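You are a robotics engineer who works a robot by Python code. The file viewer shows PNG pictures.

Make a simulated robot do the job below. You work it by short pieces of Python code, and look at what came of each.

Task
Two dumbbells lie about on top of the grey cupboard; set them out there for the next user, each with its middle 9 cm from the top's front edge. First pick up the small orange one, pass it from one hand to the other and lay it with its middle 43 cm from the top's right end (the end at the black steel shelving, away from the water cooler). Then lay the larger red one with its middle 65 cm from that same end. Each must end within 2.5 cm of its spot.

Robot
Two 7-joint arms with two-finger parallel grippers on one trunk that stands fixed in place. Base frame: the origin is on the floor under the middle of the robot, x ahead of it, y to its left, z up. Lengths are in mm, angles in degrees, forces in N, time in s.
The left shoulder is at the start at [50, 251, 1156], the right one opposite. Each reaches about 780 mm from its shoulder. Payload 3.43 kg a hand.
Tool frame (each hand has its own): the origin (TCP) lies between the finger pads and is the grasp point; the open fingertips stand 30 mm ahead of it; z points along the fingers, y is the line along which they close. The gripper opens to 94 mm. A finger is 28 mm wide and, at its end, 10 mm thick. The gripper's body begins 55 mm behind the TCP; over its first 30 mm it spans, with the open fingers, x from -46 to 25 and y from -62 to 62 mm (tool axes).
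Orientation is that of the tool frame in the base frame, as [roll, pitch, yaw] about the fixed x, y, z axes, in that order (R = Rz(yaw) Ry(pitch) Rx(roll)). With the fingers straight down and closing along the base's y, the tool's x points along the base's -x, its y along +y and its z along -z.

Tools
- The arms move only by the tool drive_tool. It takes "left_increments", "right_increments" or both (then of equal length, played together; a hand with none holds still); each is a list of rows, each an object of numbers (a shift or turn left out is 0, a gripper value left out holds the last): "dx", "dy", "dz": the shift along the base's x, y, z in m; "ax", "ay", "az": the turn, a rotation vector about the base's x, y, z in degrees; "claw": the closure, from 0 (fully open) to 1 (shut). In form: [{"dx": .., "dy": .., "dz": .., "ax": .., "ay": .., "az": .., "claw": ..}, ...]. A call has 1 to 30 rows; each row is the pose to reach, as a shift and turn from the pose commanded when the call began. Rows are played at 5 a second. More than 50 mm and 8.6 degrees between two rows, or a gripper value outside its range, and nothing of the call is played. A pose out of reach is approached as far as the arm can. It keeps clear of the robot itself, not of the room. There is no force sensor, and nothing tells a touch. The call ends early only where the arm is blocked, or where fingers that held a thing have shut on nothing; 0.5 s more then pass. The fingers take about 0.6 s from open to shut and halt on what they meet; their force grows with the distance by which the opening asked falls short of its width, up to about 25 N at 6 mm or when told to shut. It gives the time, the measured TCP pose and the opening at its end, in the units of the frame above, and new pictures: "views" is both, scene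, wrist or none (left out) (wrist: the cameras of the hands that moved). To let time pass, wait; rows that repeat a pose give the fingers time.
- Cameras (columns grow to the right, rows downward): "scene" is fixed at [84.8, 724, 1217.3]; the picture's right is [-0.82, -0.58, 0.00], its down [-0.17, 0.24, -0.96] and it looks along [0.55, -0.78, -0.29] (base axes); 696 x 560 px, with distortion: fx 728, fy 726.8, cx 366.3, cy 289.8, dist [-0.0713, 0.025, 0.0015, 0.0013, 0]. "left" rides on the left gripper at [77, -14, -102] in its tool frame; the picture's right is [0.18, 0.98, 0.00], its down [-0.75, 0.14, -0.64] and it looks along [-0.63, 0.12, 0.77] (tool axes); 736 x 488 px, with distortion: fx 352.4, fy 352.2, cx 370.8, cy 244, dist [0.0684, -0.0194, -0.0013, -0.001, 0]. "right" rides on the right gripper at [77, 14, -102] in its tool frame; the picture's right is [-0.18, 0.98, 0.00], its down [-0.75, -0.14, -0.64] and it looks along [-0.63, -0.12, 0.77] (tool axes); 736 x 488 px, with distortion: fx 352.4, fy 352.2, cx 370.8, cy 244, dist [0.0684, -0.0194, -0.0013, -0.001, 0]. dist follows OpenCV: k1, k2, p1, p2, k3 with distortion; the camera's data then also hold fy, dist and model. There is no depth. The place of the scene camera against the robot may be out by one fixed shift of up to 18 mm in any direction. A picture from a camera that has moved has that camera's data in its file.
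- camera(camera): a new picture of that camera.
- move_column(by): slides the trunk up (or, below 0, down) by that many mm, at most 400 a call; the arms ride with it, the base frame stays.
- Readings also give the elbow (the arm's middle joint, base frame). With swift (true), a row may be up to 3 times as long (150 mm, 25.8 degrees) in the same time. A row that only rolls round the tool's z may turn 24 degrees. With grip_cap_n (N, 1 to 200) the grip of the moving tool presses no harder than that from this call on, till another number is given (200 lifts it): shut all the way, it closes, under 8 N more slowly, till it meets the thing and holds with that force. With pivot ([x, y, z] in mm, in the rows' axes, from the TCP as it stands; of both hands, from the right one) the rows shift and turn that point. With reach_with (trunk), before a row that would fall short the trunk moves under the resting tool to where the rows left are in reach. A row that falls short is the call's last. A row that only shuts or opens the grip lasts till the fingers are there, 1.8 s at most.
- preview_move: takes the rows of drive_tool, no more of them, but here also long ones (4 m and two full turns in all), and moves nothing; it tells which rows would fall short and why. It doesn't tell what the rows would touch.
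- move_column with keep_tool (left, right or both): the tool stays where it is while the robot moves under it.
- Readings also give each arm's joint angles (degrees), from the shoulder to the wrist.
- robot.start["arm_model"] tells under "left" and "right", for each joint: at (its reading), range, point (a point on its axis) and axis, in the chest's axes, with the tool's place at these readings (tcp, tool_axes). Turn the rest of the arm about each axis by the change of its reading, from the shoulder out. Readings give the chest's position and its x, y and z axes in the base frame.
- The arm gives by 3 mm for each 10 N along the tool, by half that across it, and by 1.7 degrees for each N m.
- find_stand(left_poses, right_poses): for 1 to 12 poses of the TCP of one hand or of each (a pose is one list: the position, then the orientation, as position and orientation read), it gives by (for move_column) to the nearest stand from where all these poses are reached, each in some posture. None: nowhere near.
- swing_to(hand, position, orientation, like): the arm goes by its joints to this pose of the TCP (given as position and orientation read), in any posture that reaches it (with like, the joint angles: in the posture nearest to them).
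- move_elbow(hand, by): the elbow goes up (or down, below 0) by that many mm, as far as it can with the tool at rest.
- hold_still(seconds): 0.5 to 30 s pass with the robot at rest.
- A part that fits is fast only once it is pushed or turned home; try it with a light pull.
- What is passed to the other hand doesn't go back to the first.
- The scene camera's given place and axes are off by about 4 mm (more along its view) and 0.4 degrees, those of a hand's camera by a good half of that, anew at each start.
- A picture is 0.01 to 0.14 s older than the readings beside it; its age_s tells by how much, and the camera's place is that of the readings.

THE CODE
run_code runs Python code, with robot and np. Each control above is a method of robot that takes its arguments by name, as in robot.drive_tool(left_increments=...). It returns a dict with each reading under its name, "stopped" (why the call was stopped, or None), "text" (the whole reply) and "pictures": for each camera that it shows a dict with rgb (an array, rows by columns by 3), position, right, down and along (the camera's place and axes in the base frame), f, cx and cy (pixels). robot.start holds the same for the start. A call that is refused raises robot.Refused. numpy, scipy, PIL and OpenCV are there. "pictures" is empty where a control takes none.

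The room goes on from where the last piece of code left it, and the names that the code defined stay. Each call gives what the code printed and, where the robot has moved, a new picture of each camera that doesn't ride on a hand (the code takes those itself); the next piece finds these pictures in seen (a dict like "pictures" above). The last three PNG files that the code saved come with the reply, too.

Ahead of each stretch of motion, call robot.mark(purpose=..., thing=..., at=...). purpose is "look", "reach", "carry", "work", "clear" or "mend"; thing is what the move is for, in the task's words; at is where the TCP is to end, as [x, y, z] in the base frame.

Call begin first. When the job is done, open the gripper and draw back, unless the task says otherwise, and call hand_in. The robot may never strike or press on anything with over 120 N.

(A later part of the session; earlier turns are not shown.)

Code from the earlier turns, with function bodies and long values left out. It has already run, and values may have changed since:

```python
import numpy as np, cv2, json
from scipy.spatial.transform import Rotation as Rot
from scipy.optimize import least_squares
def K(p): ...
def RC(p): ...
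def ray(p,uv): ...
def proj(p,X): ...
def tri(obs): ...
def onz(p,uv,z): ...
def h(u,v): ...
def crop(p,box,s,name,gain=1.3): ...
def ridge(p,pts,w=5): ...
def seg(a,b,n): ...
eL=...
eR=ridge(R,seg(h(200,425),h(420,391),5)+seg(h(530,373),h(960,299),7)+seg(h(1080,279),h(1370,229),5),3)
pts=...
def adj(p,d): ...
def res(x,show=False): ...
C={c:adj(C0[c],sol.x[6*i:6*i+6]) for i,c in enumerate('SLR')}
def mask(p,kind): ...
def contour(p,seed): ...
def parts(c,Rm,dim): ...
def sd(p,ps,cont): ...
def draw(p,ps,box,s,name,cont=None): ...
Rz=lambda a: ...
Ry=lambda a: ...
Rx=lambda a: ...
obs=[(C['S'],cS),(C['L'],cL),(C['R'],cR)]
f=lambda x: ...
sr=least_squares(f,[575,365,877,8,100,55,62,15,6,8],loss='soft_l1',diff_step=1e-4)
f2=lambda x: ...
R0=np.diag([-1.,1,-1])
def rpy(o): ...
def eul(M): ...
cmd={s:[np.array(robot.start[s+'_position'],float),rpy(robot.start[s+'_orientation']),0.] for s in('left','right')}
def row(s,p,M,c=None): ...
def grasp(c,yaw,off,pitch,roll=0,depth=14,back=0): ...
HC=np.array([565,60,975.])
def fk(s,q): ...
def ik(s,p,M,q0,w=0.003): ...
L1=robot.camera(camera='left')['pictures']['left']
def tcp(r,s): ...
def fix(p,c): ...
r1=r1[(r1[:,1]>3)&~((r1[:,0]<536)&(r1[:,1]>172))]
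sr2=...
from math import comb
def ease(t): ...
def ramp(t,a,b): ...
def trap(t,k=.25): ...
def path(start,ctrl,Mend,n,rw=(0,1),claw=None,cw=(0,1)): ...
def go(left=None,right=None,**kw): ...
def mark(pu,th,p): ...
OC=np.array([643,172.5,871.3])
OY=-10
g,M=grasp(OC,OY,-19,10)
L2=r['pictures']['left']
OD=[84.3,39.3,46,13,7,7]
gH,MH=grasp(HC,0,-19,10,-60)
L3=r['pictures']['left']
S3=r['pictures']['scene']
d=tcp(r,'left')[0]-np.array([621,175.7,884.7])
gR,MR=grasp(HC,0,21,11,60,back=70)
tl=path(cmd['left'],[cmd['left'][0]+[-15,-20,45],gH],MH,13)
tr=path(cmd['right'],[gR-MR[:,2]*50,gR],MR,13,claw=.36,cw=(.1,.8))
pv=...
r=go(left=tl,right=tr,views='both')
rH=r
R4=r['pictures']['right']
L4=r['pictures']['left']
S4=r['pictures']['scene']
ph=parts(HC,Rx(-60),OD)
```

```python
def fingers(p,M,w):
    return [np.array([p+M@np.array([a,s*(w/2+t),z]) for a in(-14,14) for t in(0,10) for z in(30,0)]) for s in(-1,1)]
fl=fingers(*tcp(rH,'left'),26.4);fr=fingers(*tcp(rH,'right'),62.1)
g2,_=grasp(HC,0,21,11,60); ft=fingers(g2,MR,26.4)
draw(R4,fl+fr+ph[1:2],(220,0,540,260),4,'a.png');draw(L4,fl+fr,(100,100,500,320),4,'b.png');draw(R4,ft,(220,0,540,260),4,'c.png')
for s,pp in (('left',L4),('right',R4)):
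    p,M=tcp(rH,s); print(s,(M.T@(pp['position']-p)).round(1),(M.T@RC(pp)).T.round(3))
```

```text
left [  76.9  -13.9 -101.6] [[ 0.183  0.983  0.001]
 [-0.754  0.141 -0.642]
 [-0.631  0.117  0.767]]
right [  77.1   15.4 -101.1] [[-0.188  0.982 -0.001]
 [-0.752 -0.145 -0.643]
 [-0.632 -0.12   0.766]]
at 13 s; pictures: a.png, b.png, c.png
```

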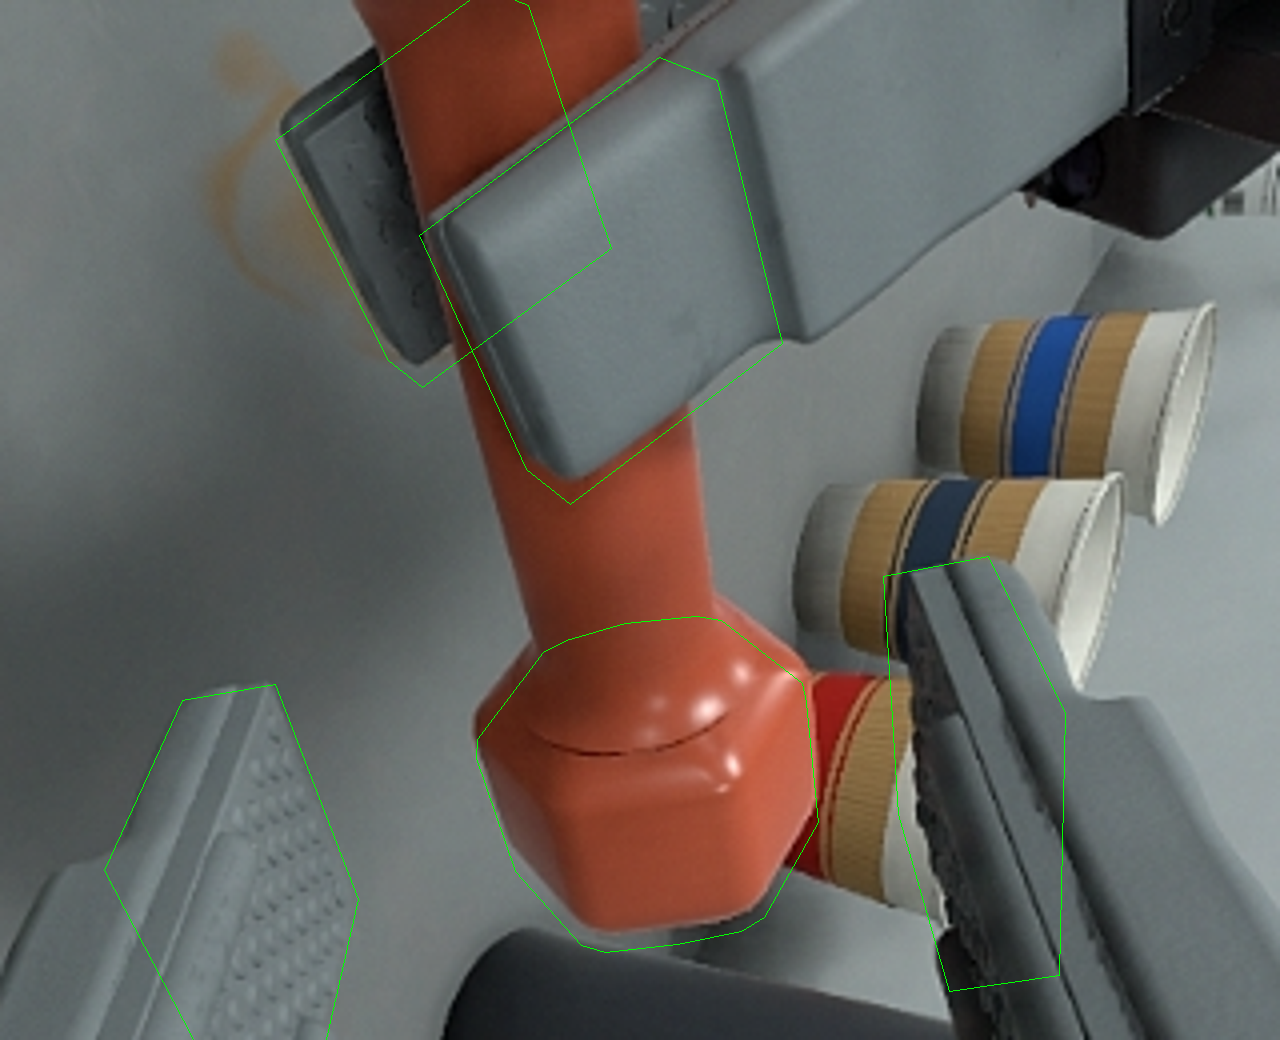

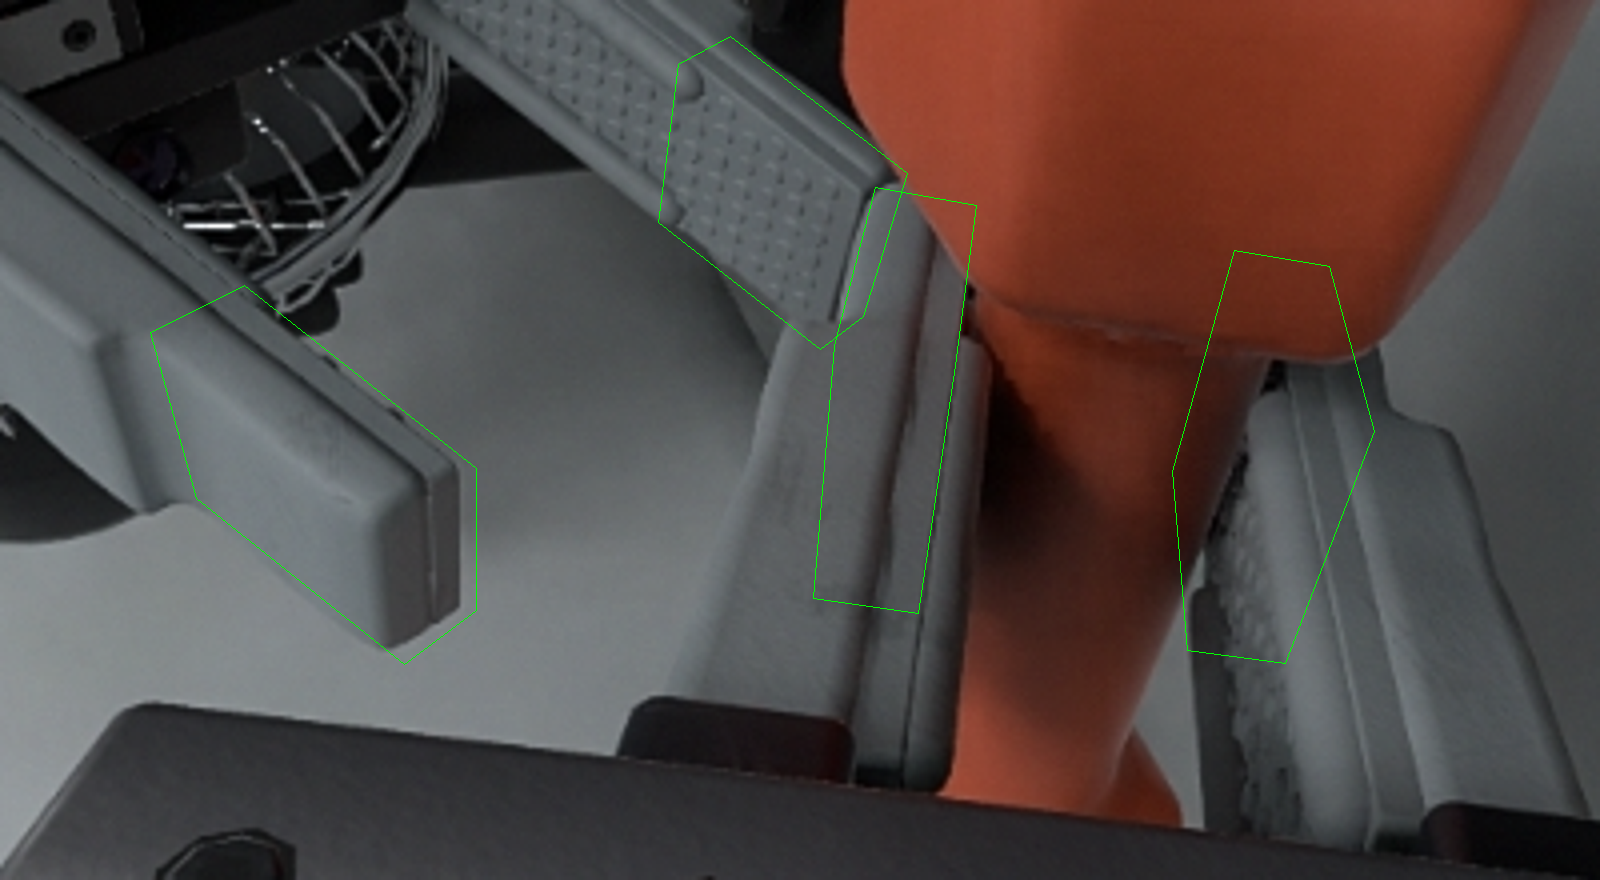

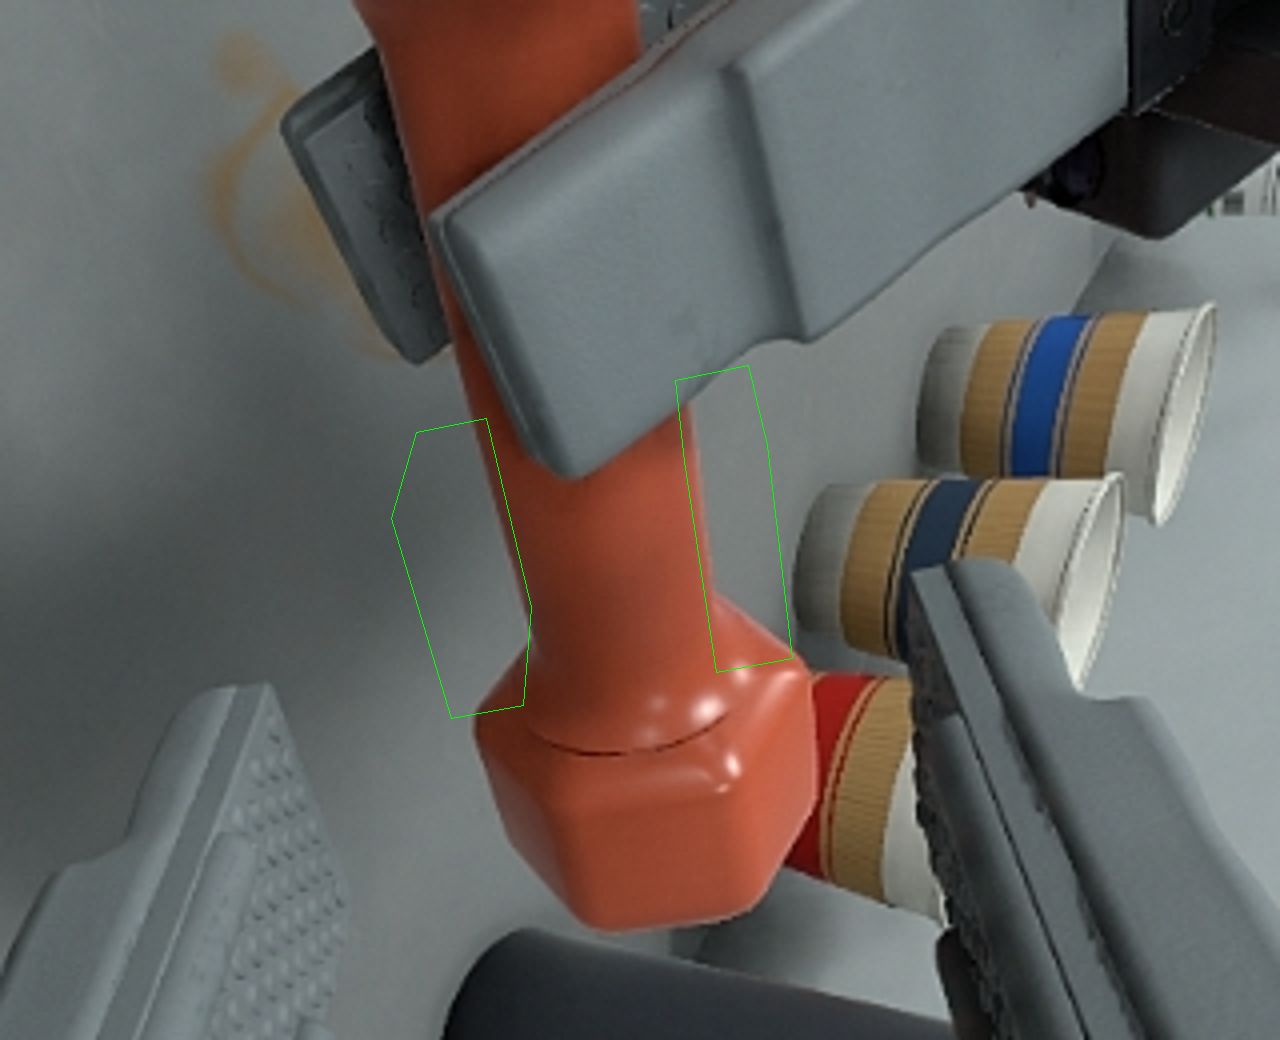

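```python
g2,_=grasp(HC+[0,0,-1],0,17.5,11,60)
tr=path(cmd['right'],[g2],MR,7,claw=.48,cw=(.1,.8))
pv=robot.preview_move(right_increments=[row('right',*w) for w in tr])['text'];print(pv)
assert 'every row' in pv
mark('reach','small orange dumbbell',g2)
r=go(right=tr)
assert r['stopped'] is None and np.linalg.norm(tcp(r,'right')[0]-g2)<4
r=go(right=[[g2,MR,1.]],views='wrist'); print(r['left_position'],r['left_grip_width'])
R5=r['pictures']['right'];L5=robot.camera(camera='left')['pictures']['left']
draw(R5,ph,(0,0,736,488),2,'a.png');draw(L5,[],(0,0,736,488),2,'b.png')
```

```text
every row is in reach
right [579.5  48.1 981.1] err [-0.3  0.   0.2] [-0.1  0.1  0.3] grip 48.9 [71.2, 14.2, -72.2, 63.2, -70.9, 44.7, -145.2]
t 14.8 stopped None chest [1.2, 0.1, 1156.8]
right [581.5  48.8 981.3] err [1.7 0.7 0.4] [0.  0.6 0.1] grip 26.6 [71.3, 14.1, -72.1, 63.0, -70.7, 44.8, -145.0]
t 16.0 stopped None chest [1.2, 0.1, 1156.8]
[543.6, 72.3, 981.8] 26.4
at 16 s; pictures: scene, a.png, b.png
```

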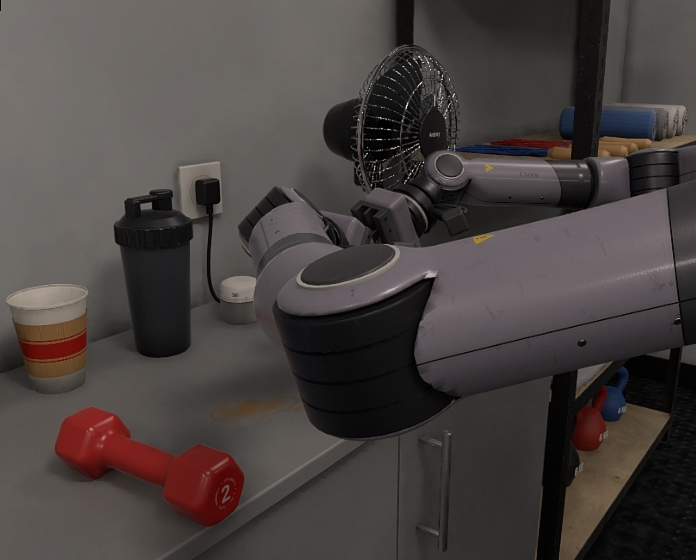

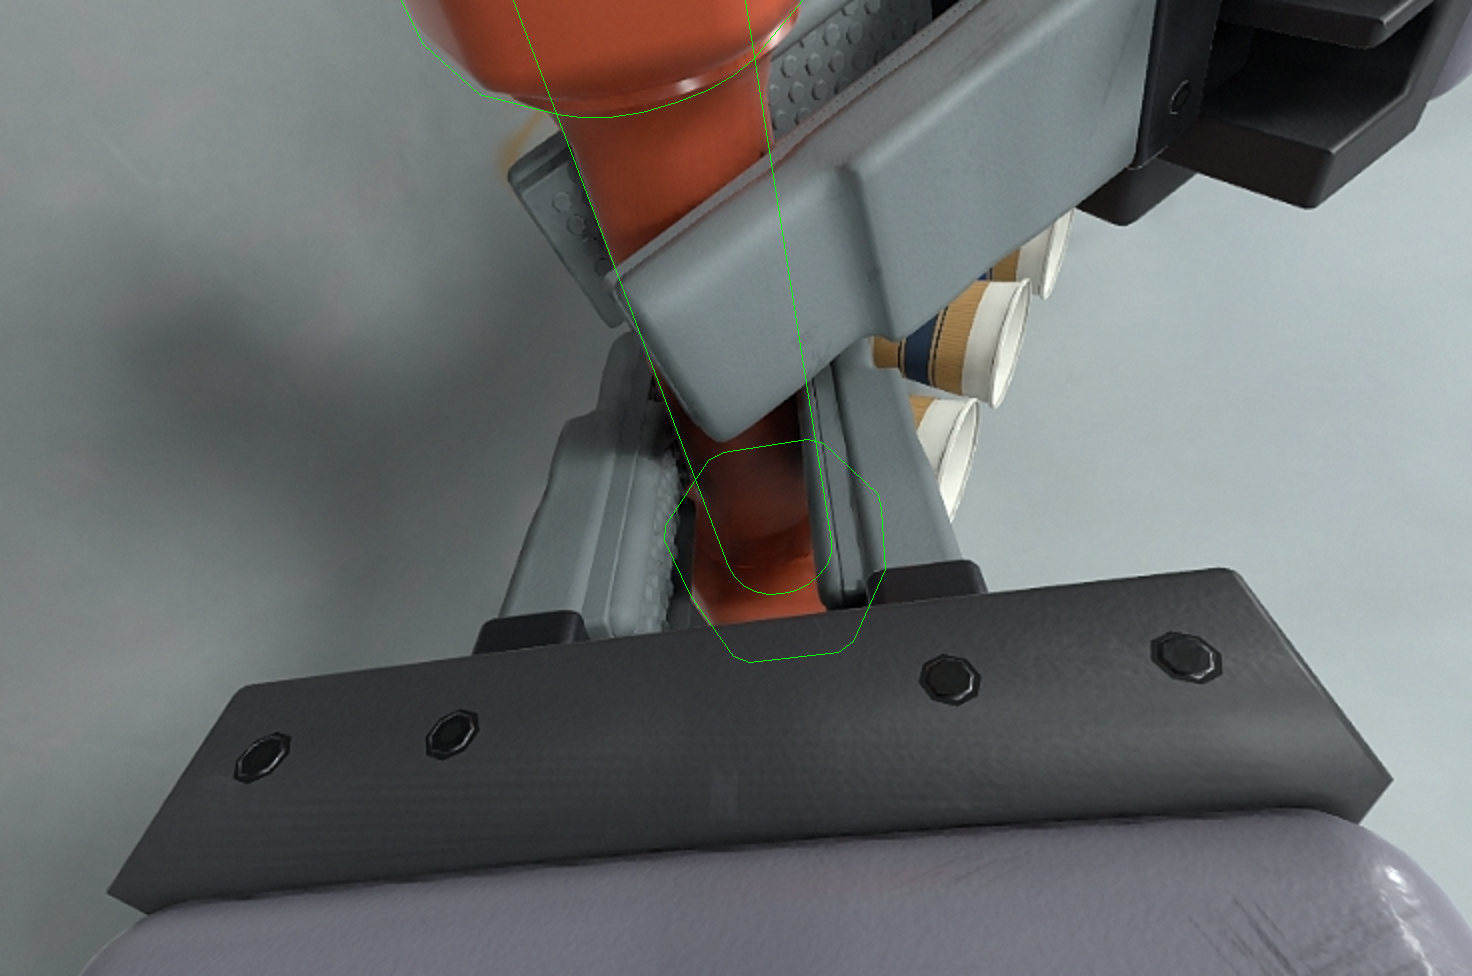

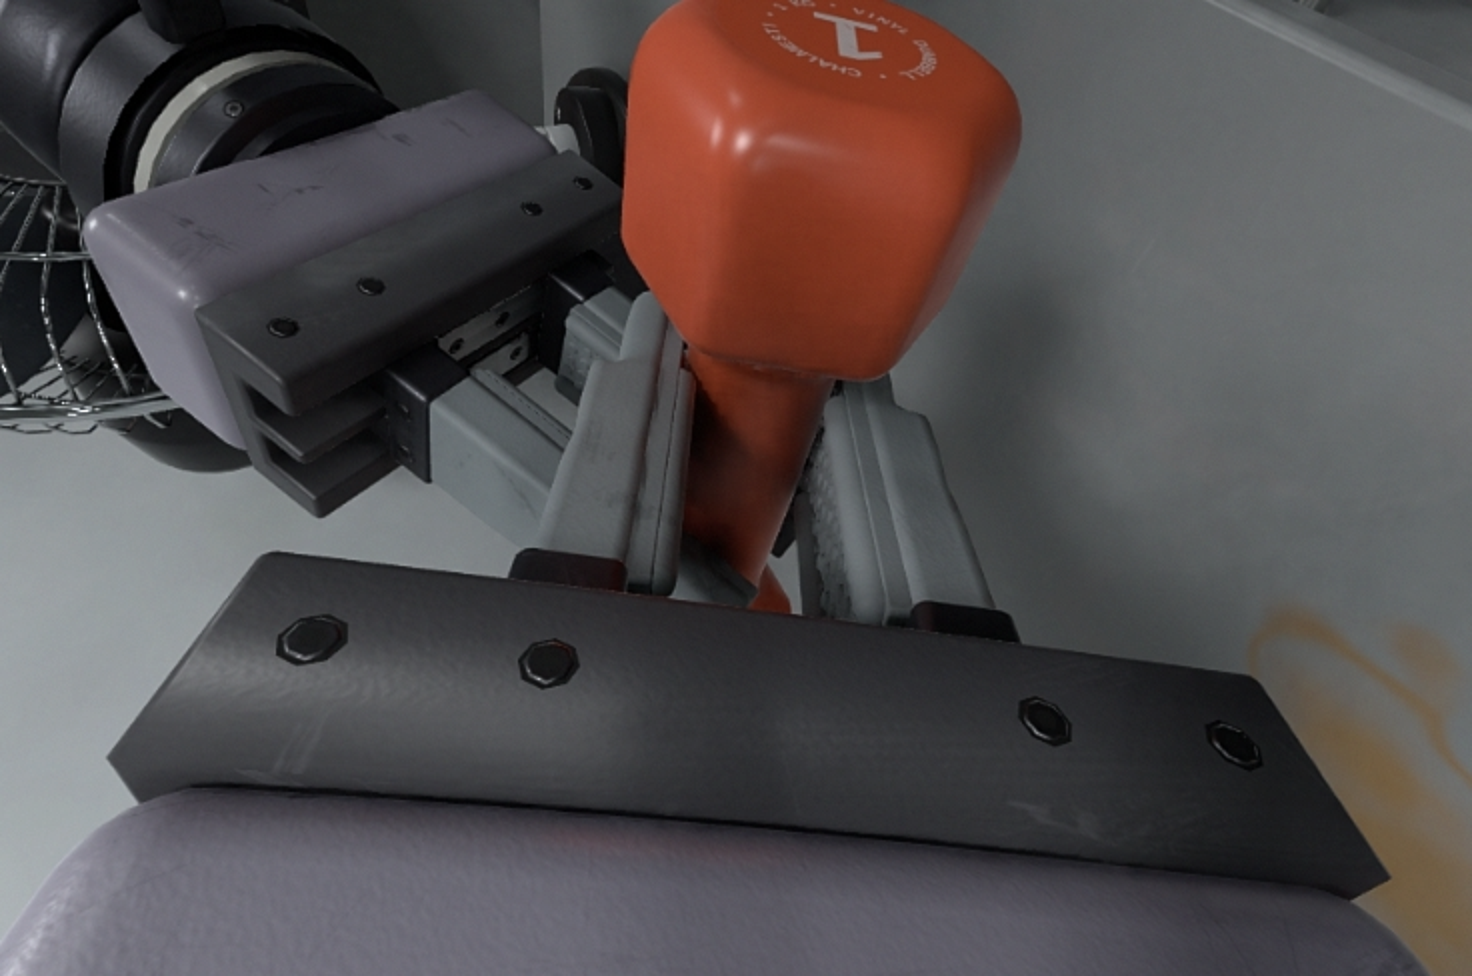

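```python
print(onz(C['R'],pts['corner']['R'],848),onz(C['S'],pts['corner']['S'],848),[onz(C['R'],e,848)[:2] for e in eR[4::4]],[onz(C['L'],e,848)[:2] for e in eL[::4]])
RCn=np.array([571,360.5,876.5]);RY=5.1
pre,Mr=grasp(RCn,RY,0,6,depth=9,back=90)
OT=np.array([576.5,-23,871.3]); gp,Mp=grasp(OT,0,20,11)
tl=path([gH,MH,.48],[gH-MH[:,2]*130,pre+[-20,-90,55],pre],Mr,17,rw=(.2,1),claw=.3,cw=(.3,.8))
tr=[list(cmd['right'])]*4+path(cmd['right'],[gp+[0,0,105],gp+[0,0,32]],Mp,13,rw=(0,.9))
pv=robot.preview_move(left_increments=[row('left',*w) for w in tl],right_increments=[row('right',*w) for w in tr])['text'];print(pv)
assert 'every row' in pv
mark('clear','small orange dumbbell',gH)
r=go(left=[[gH,MH,.48]]); print(r['right_grip_width'])
assert r['left_grip_width']>42 and 23<r['right_grip_width']<29
mark('carry','small orange dumbbell',gp)
r=go(left=tl,right=tr,views='both'); r6=r
R6=r['pictures']['right'];L6=r['pictures']['left'];S6=r['pictures']['scene']
ph=parts(OT+[0,0,32],np.eye(3),OD); RD=sr2.x[4:]; pr=parts(RCn,Rz(RY),RD)
draw(R6,ph,(0,0,736,488),2,'a.png');draw(L6,pr,(0,0,736,488),2,'b.png');draw(fix(S6,'S'),ph,(250,200,470,380),5,'c.png')
```

```text
[ 484.4 -452.2  848. ] [ 481.2 -444.8  848. ] [array([ 485.5, -270.9]), array([486.1, -41. ]), array([486.4, 170.5]), array([485.9, 328. ])] [array([486. , -44.1]), array([486.2, 104.9]), array([486.5, 275.9]), array([487.1, 460.2]), array([487.9, 703.1])]
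every row is in reach
left [543.4  71.1 983.4] err [-0.2 -0.8  1.5] [-0.  -0.  -0.1] grip 48.0 [70.8, 37.1, -74.9, 82.2, 119.7, -45.7, 29.6]
t 16.8 stopped None chest [1.2, 0.1, 1156.8]
26.6
left [560.9 358.6 975.7] err [ 0.2 -1.   0.7] [ 0.1  0.  -0.2] grip 65.7 [93.5, 46.7, -93.9, 70.4, 89.7, -84.2, 28.7]
right [594.4 -22.7 914.5] err [ 0.6  0.3 -2.5] [0.2 0.  0. ] grip 26.6 [88.0, -2.9, -100.1, 43.7, -92.3, 74.0, -131.9]
t 20.7 stopped None chest [1.1, 0.7, 1155.0]
at 21 s; pictures: scene, a.png, b.png, c.png
```

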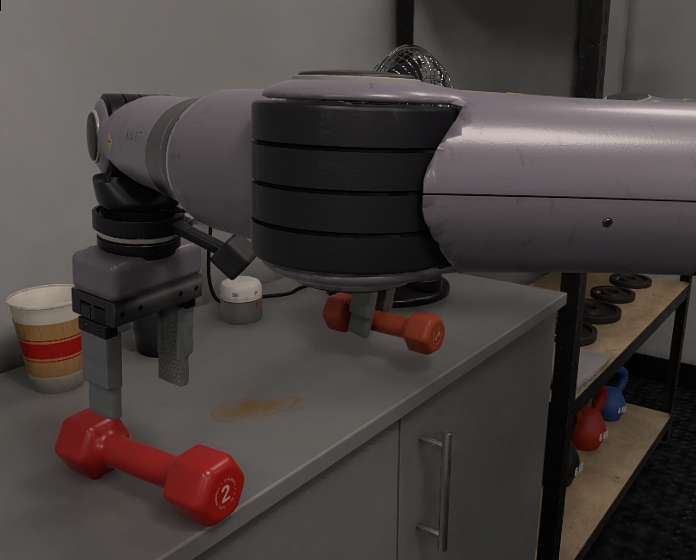

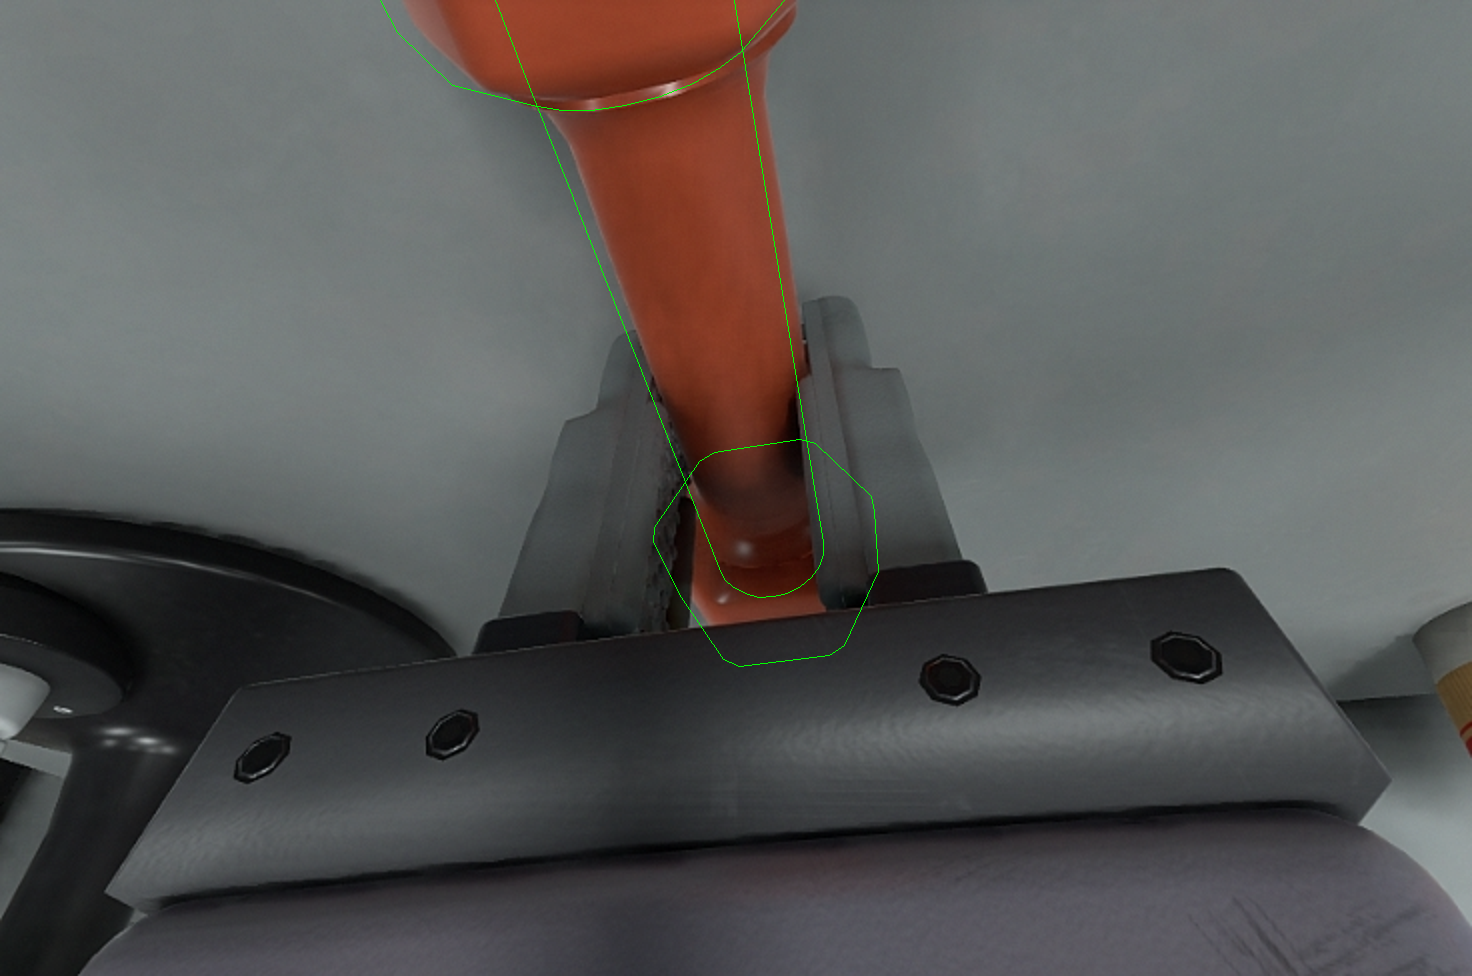

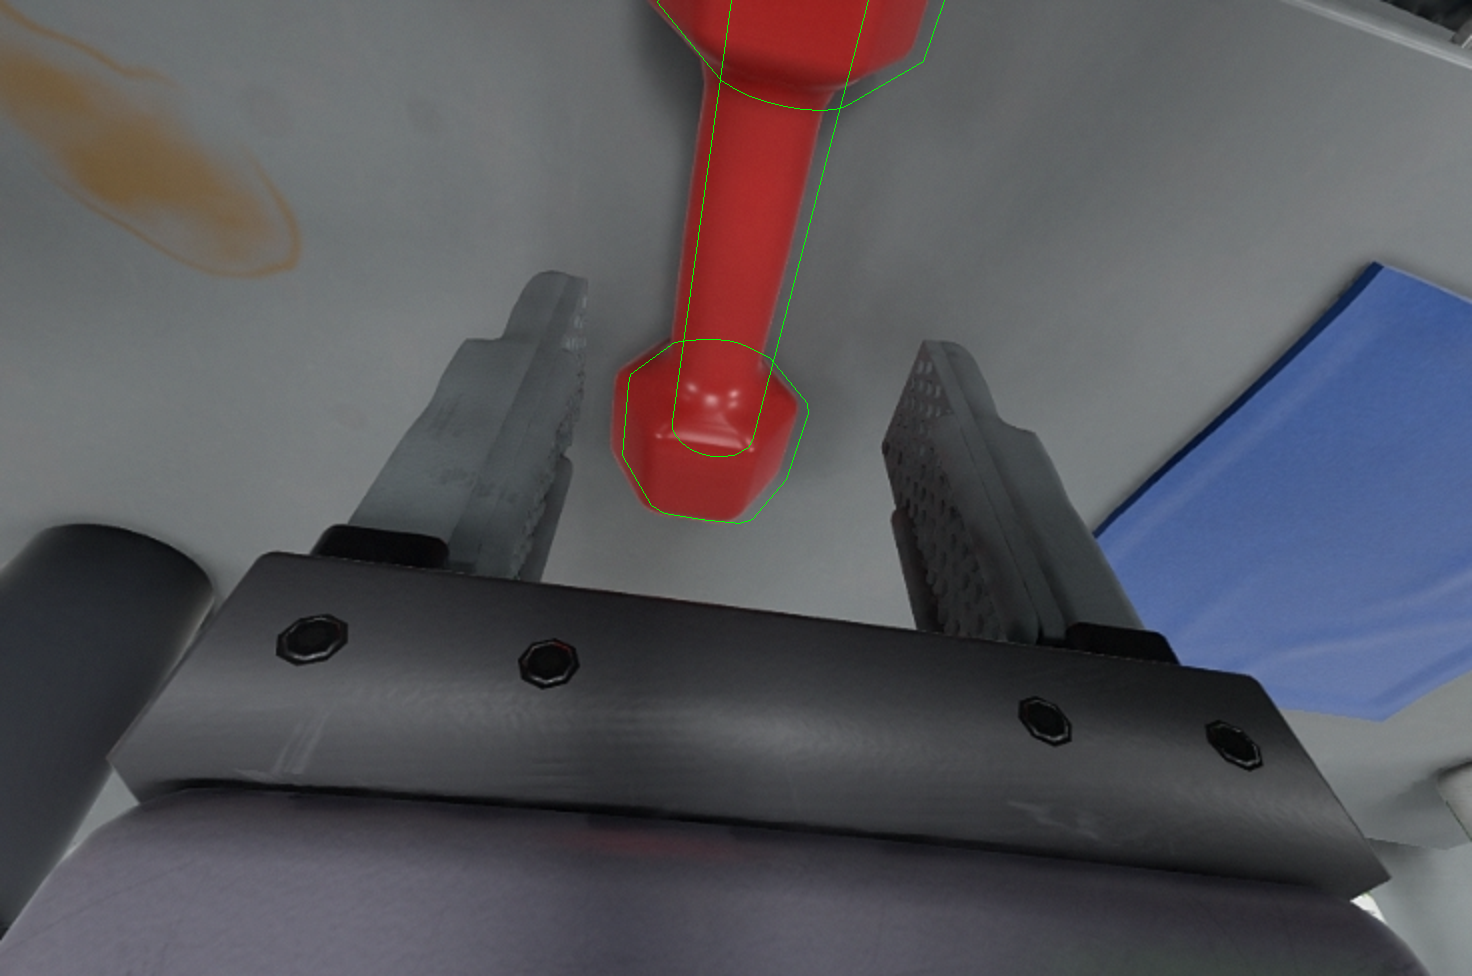

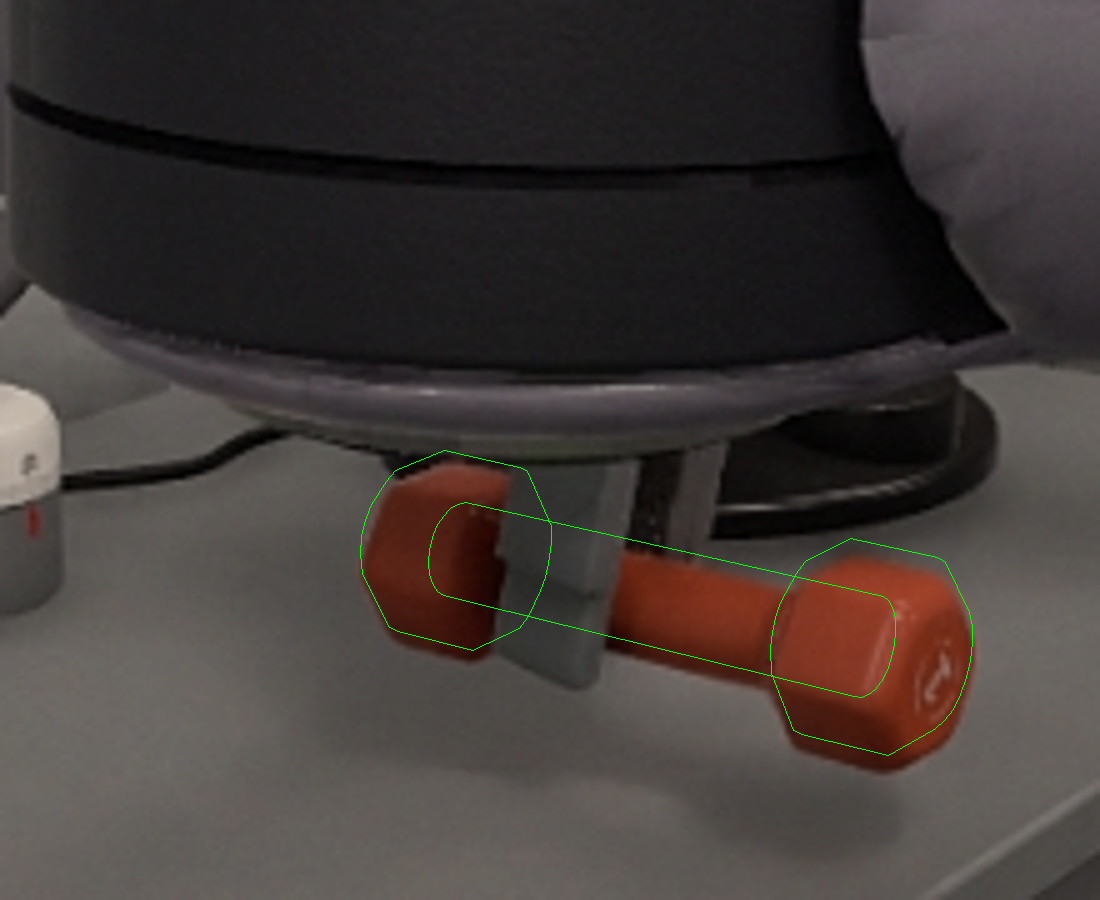

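```python
gd=gp+[0,0,1]
mark('carry','small orange dumbbell',gd)
r=go(right=path(cmd['right'],[gd],Mp,6),views='both')
R7=r['pictures']['right'];S7=r['pictures']['scene']
ph=parts(OT,np.eye(3),OD)
draw(R7,ph,(0,0,736,488),2,'a.png');draw(fix(S7,'S'),ph,(250,220,470,400),5,'c.png')
c6=contour(L6,(370,110)); c6=c6[c6[:,1]>3]
ob=obs+[(fix(L1,'L'),r1),(fix(L6,'L'),c6)]
sr3=least_squares(lambda x:np.concatenate([sd(p,parts(x[:3],Rz(x[3]),x[4:]),c) for p,c in ob]),sr.x,loss='soft_l1',diff_step=1e-4); print(sr3.x.round(1),np.abs(sr3.fun).mean())
s4=least_squares(lambda x:sd(fix(L6,'L'),parts([x[0],x[1],876],Rz(x[2]),sr.x[4:]),c6),[571,360,5],loss='soft_l1',diff_step=1e-4); print(s4.x.round(1),np.abs(s4.fun).mean())
```

```text
right [594.4 -22.5 886.9] err [0.6 0.5 0.9] [ 0.1  0.4 -0.2] grip 26.6 [85.0, -4.3, -100.9, 40.4, -92.9, 71.9, -133.3]
t 22.6 stopped None chest [1.5, -0.7, 1154.6]
[571.9 358.4 876.6   5.2  95.5  49.6  56.2  15.    7.8   8.4] 2.0379392454186185
[571.6 357.2   4.8] 0.621312112109069
at 23 s; pictures: scene, a.png, c.png
```

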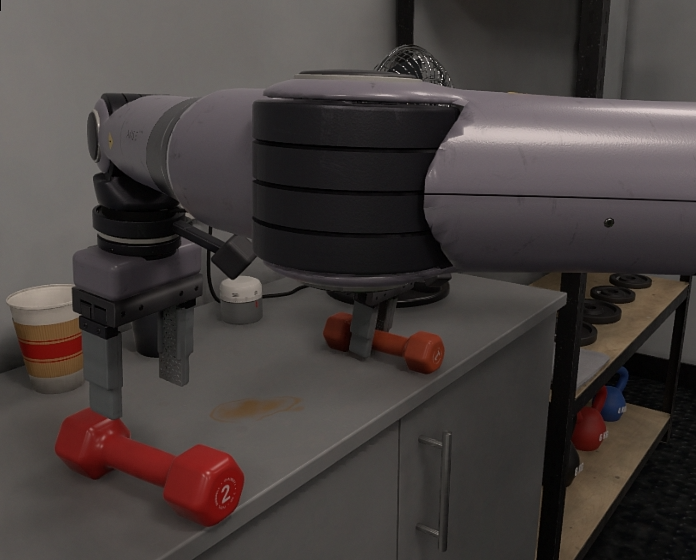

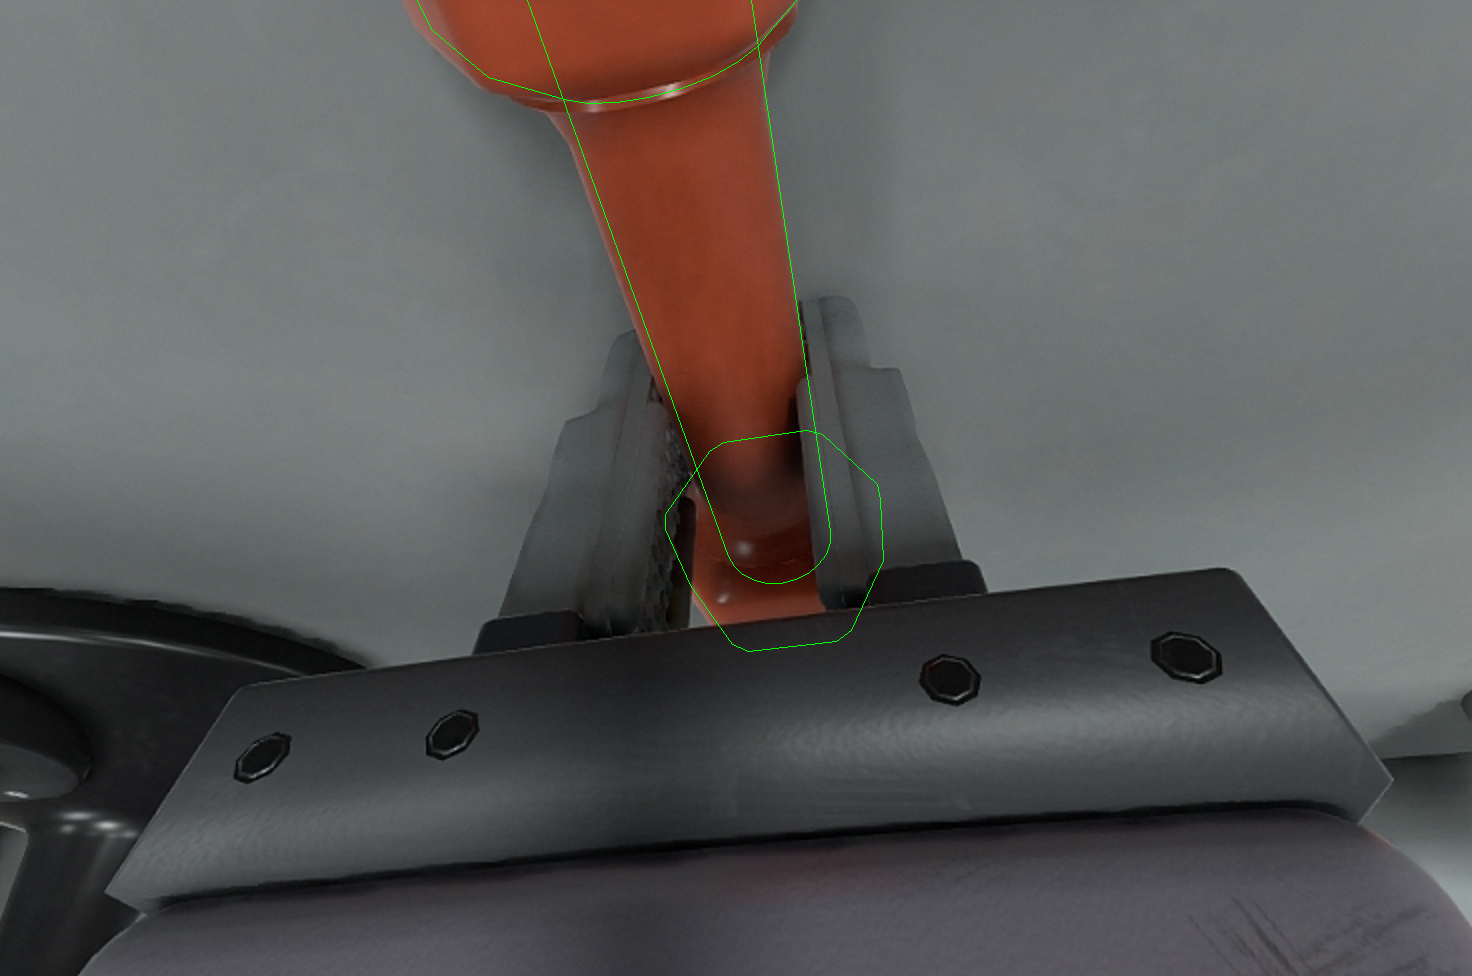

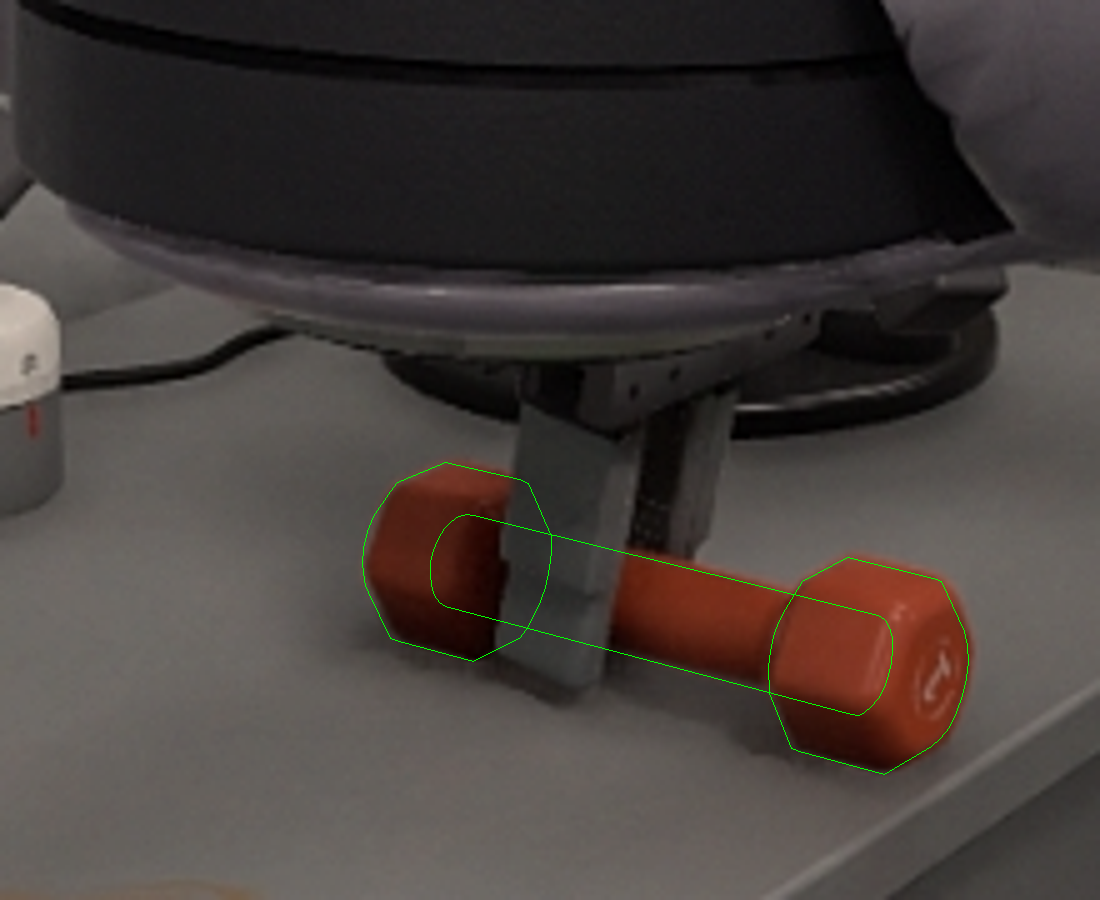

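```python
park=np.array([420,-170,1070.])
mark('clear','small orange dumbbell',park)
r=go(right=[[gd,Mp,.35]])
assert r['right_grip_width']>55
r=go(right=path(cmd['right'],[gd-Mp[:,2]*90,gd-Mp[:,2]*160,park],R0,12,rw=(.3,1),claw=0,cw=(.1,.6)),views='both')
R8=r['pictures']['right'];S8=r['pictures']['scene']
assert r['stopped'] is None
RCn=np.array([571.7,357.5,876.3]);RY=5
g,Mr=grasp(RCn,RY,0,6,depth=10)
mark('reach','larger red dumbbell',g)
r=go(left=path(cmd['left'],[g],Mr,7))
assert r['stopped'] is None and np.linalg.norm(tcp(r,'left')[0]-g)<4
r=go(left=[[g,Mr,1.]],views='wrist');r9=r
L9=r['pictures']['left']
draw(fix(R8,'R'),ph,(0,0,736,488),2,'a.png');draw(L9,parts(RCn,Rz(RY),RD),(0,0,736,488),2,'b.png')
```

```text
right [594.8 -22.6 885. ] err [ 1.   0.4 -1. ] [0.1 0.1 0. ] grip 60.4 [84.9, -4.4, -101.1, 40.5, -93.2, 71.6, -133.0]
t 23.4 stopped None chest [1.3, -0.6, 1154.5]
right [ 420.7 -169.5 1070.8] err [0.7 0.5 0.8] [-0.2  0.2  0.1] grip 93.5 [107.1, 38.5, -91.8, 103.4, -74.9, 95.7, -114.7]
t 26.2 stopped None chest [-1.1, 0.5, 1156.1]
left [571.  355.8 887.3] err [ 0.3 -1.6  1.1] [ 0.  -0.1  0. ] grip 65.7 [83.1, 43.1, -94.2, 64.1, 86.5, -74.3, 26.9]
t 28.7 stopped None chest [-1.2, 0.4, 1156.1]
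left [570.8 356.3 887.3] err [ 0.1 -1.1  1.1] [ 0.1 -0.1 -0.1] grip 32.6 [83.0, 42.9, -94.1, 64.0, 86.4, -74.3, 26.9]
t 29.7 stopped None chest [-1.2, 0.4, 1156.1]
at 30 s; pictures: scene, a.png, b.png
```

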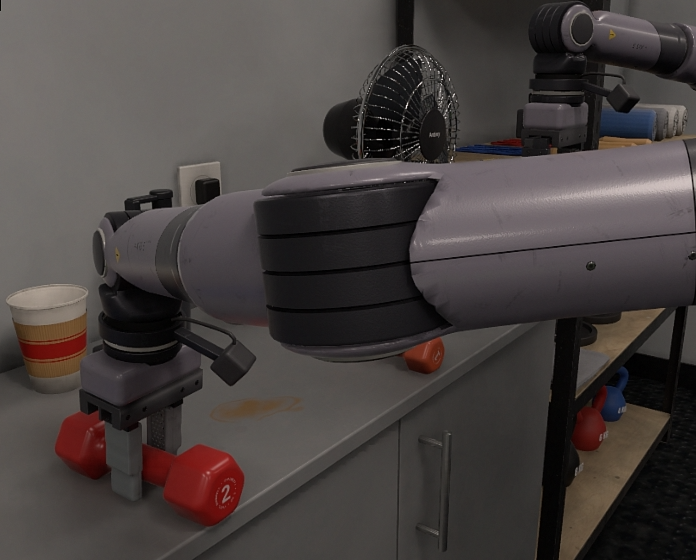

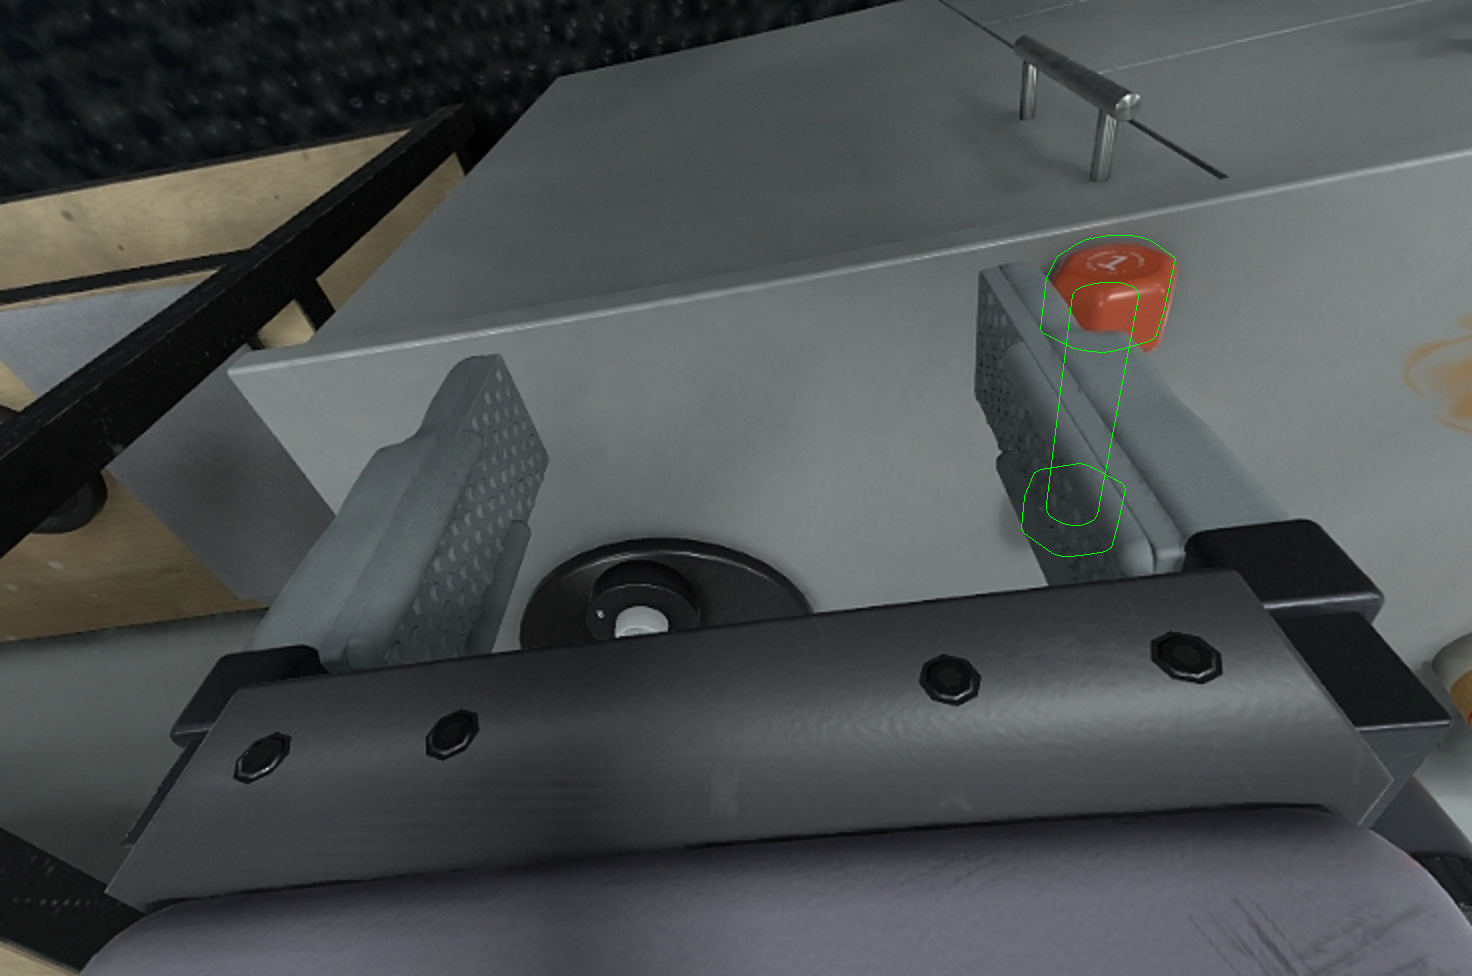

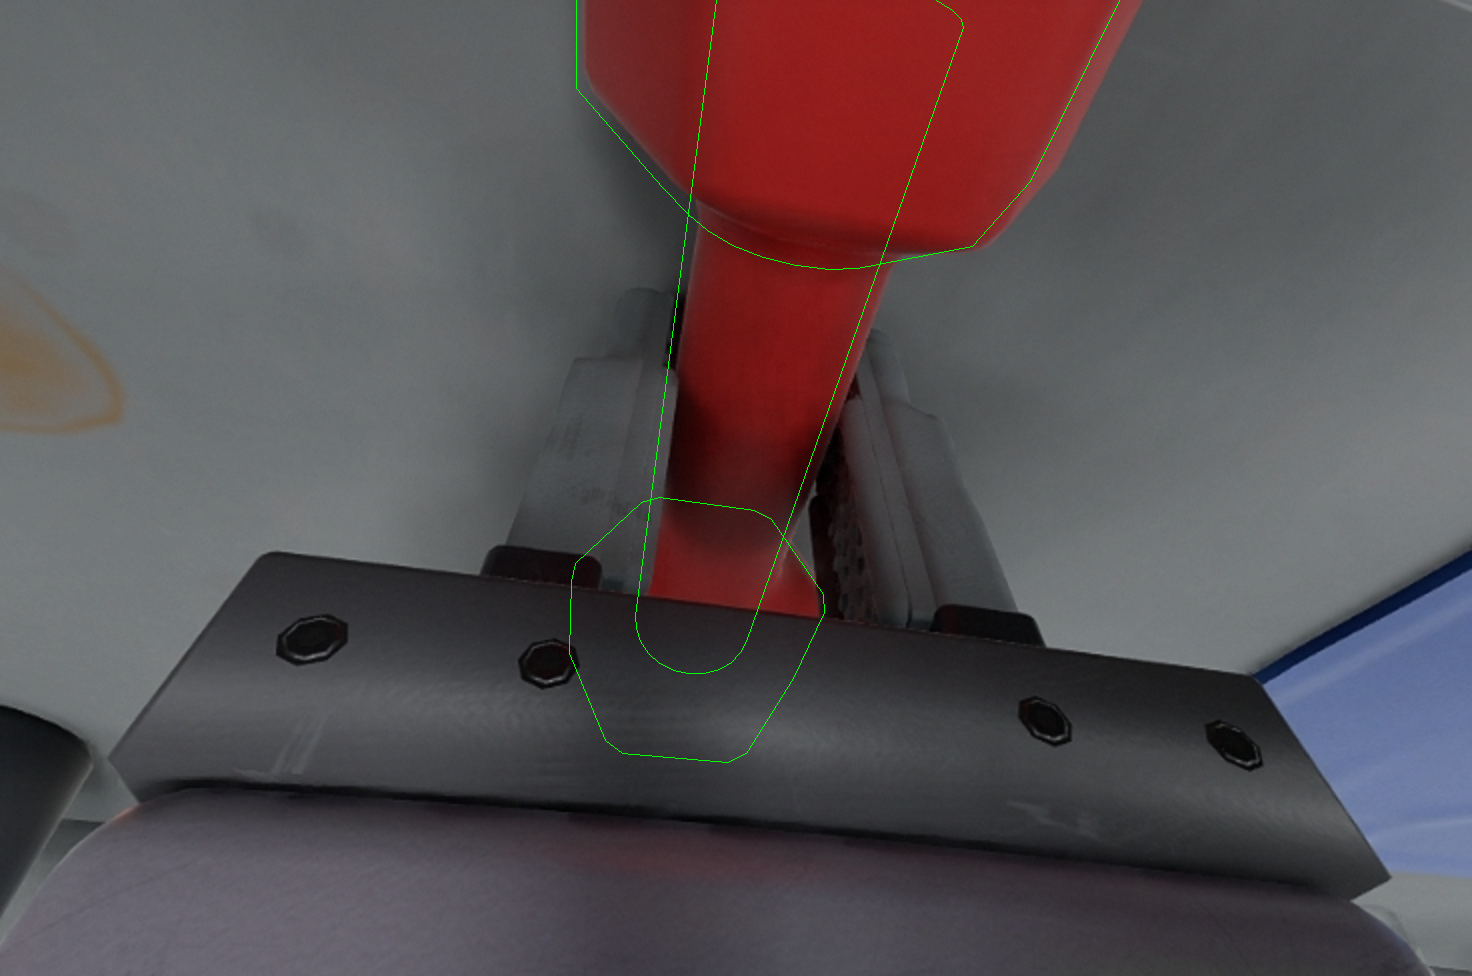

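```python
cn=onz(fix(R8,'R'),h(229,374),848); print(cn,onz(R8,h(229,374),848),tri([(fix(R8,'R'),h(229,374)),(C['R'],pts['corner']['R']),(C['S'],pts['corner']['S'])]))
assert abs(cn[1]+452)<10 and abs(cn[0]-486)<8
yend=(cn[1]-452.2)/2
RT=np.array([578,yend+650,876.3])
gt,Mt=grasp(RT,0,0,6,depth=10)
tl=path(cmd['left'],[g+[0,0,45],g+[0,0,60],gt+[0,0,60],gt+[0,0,45],gt],Mt,17,rw=(.25,.8))
pv=robot.preview_move(left_increments=[row('left',*w) for w in tl])['text'];print(pv)
assert 'every row' in pv
mark('carry','larger red dumbbell',gt)
r=go(left=tl,views='both')
L10=r['pictures']['left'];S10=r['pictures']['scene'];pt=parts(RT,np.eye(3),RD)
draw(L10,pt,(0,0,736,488),2,'a.png');draw(fix(S10,'S'),pt+ph,(180,280,470,480),5,'b.png')
```

```text
[ 488.5 -451.   848. ] [ 489.5 -451.   848. ] (array([ 486.8, -454.7,  845. ]), [3.1, 1.1, 2.0])
every row is in reach
left [578.2 199.  889.7] err [1.2 0.6 3.5] [ 0.   0.3 -0.2] grip 29.9 [84.1, 25.5, -95.4, 64.2, 84.7, -76.2, 39.8]
t 33.3 stopped None chest [0.0, -0.3, 1158.5]
at 33 s; pictures: scene, a.png, b.png
```

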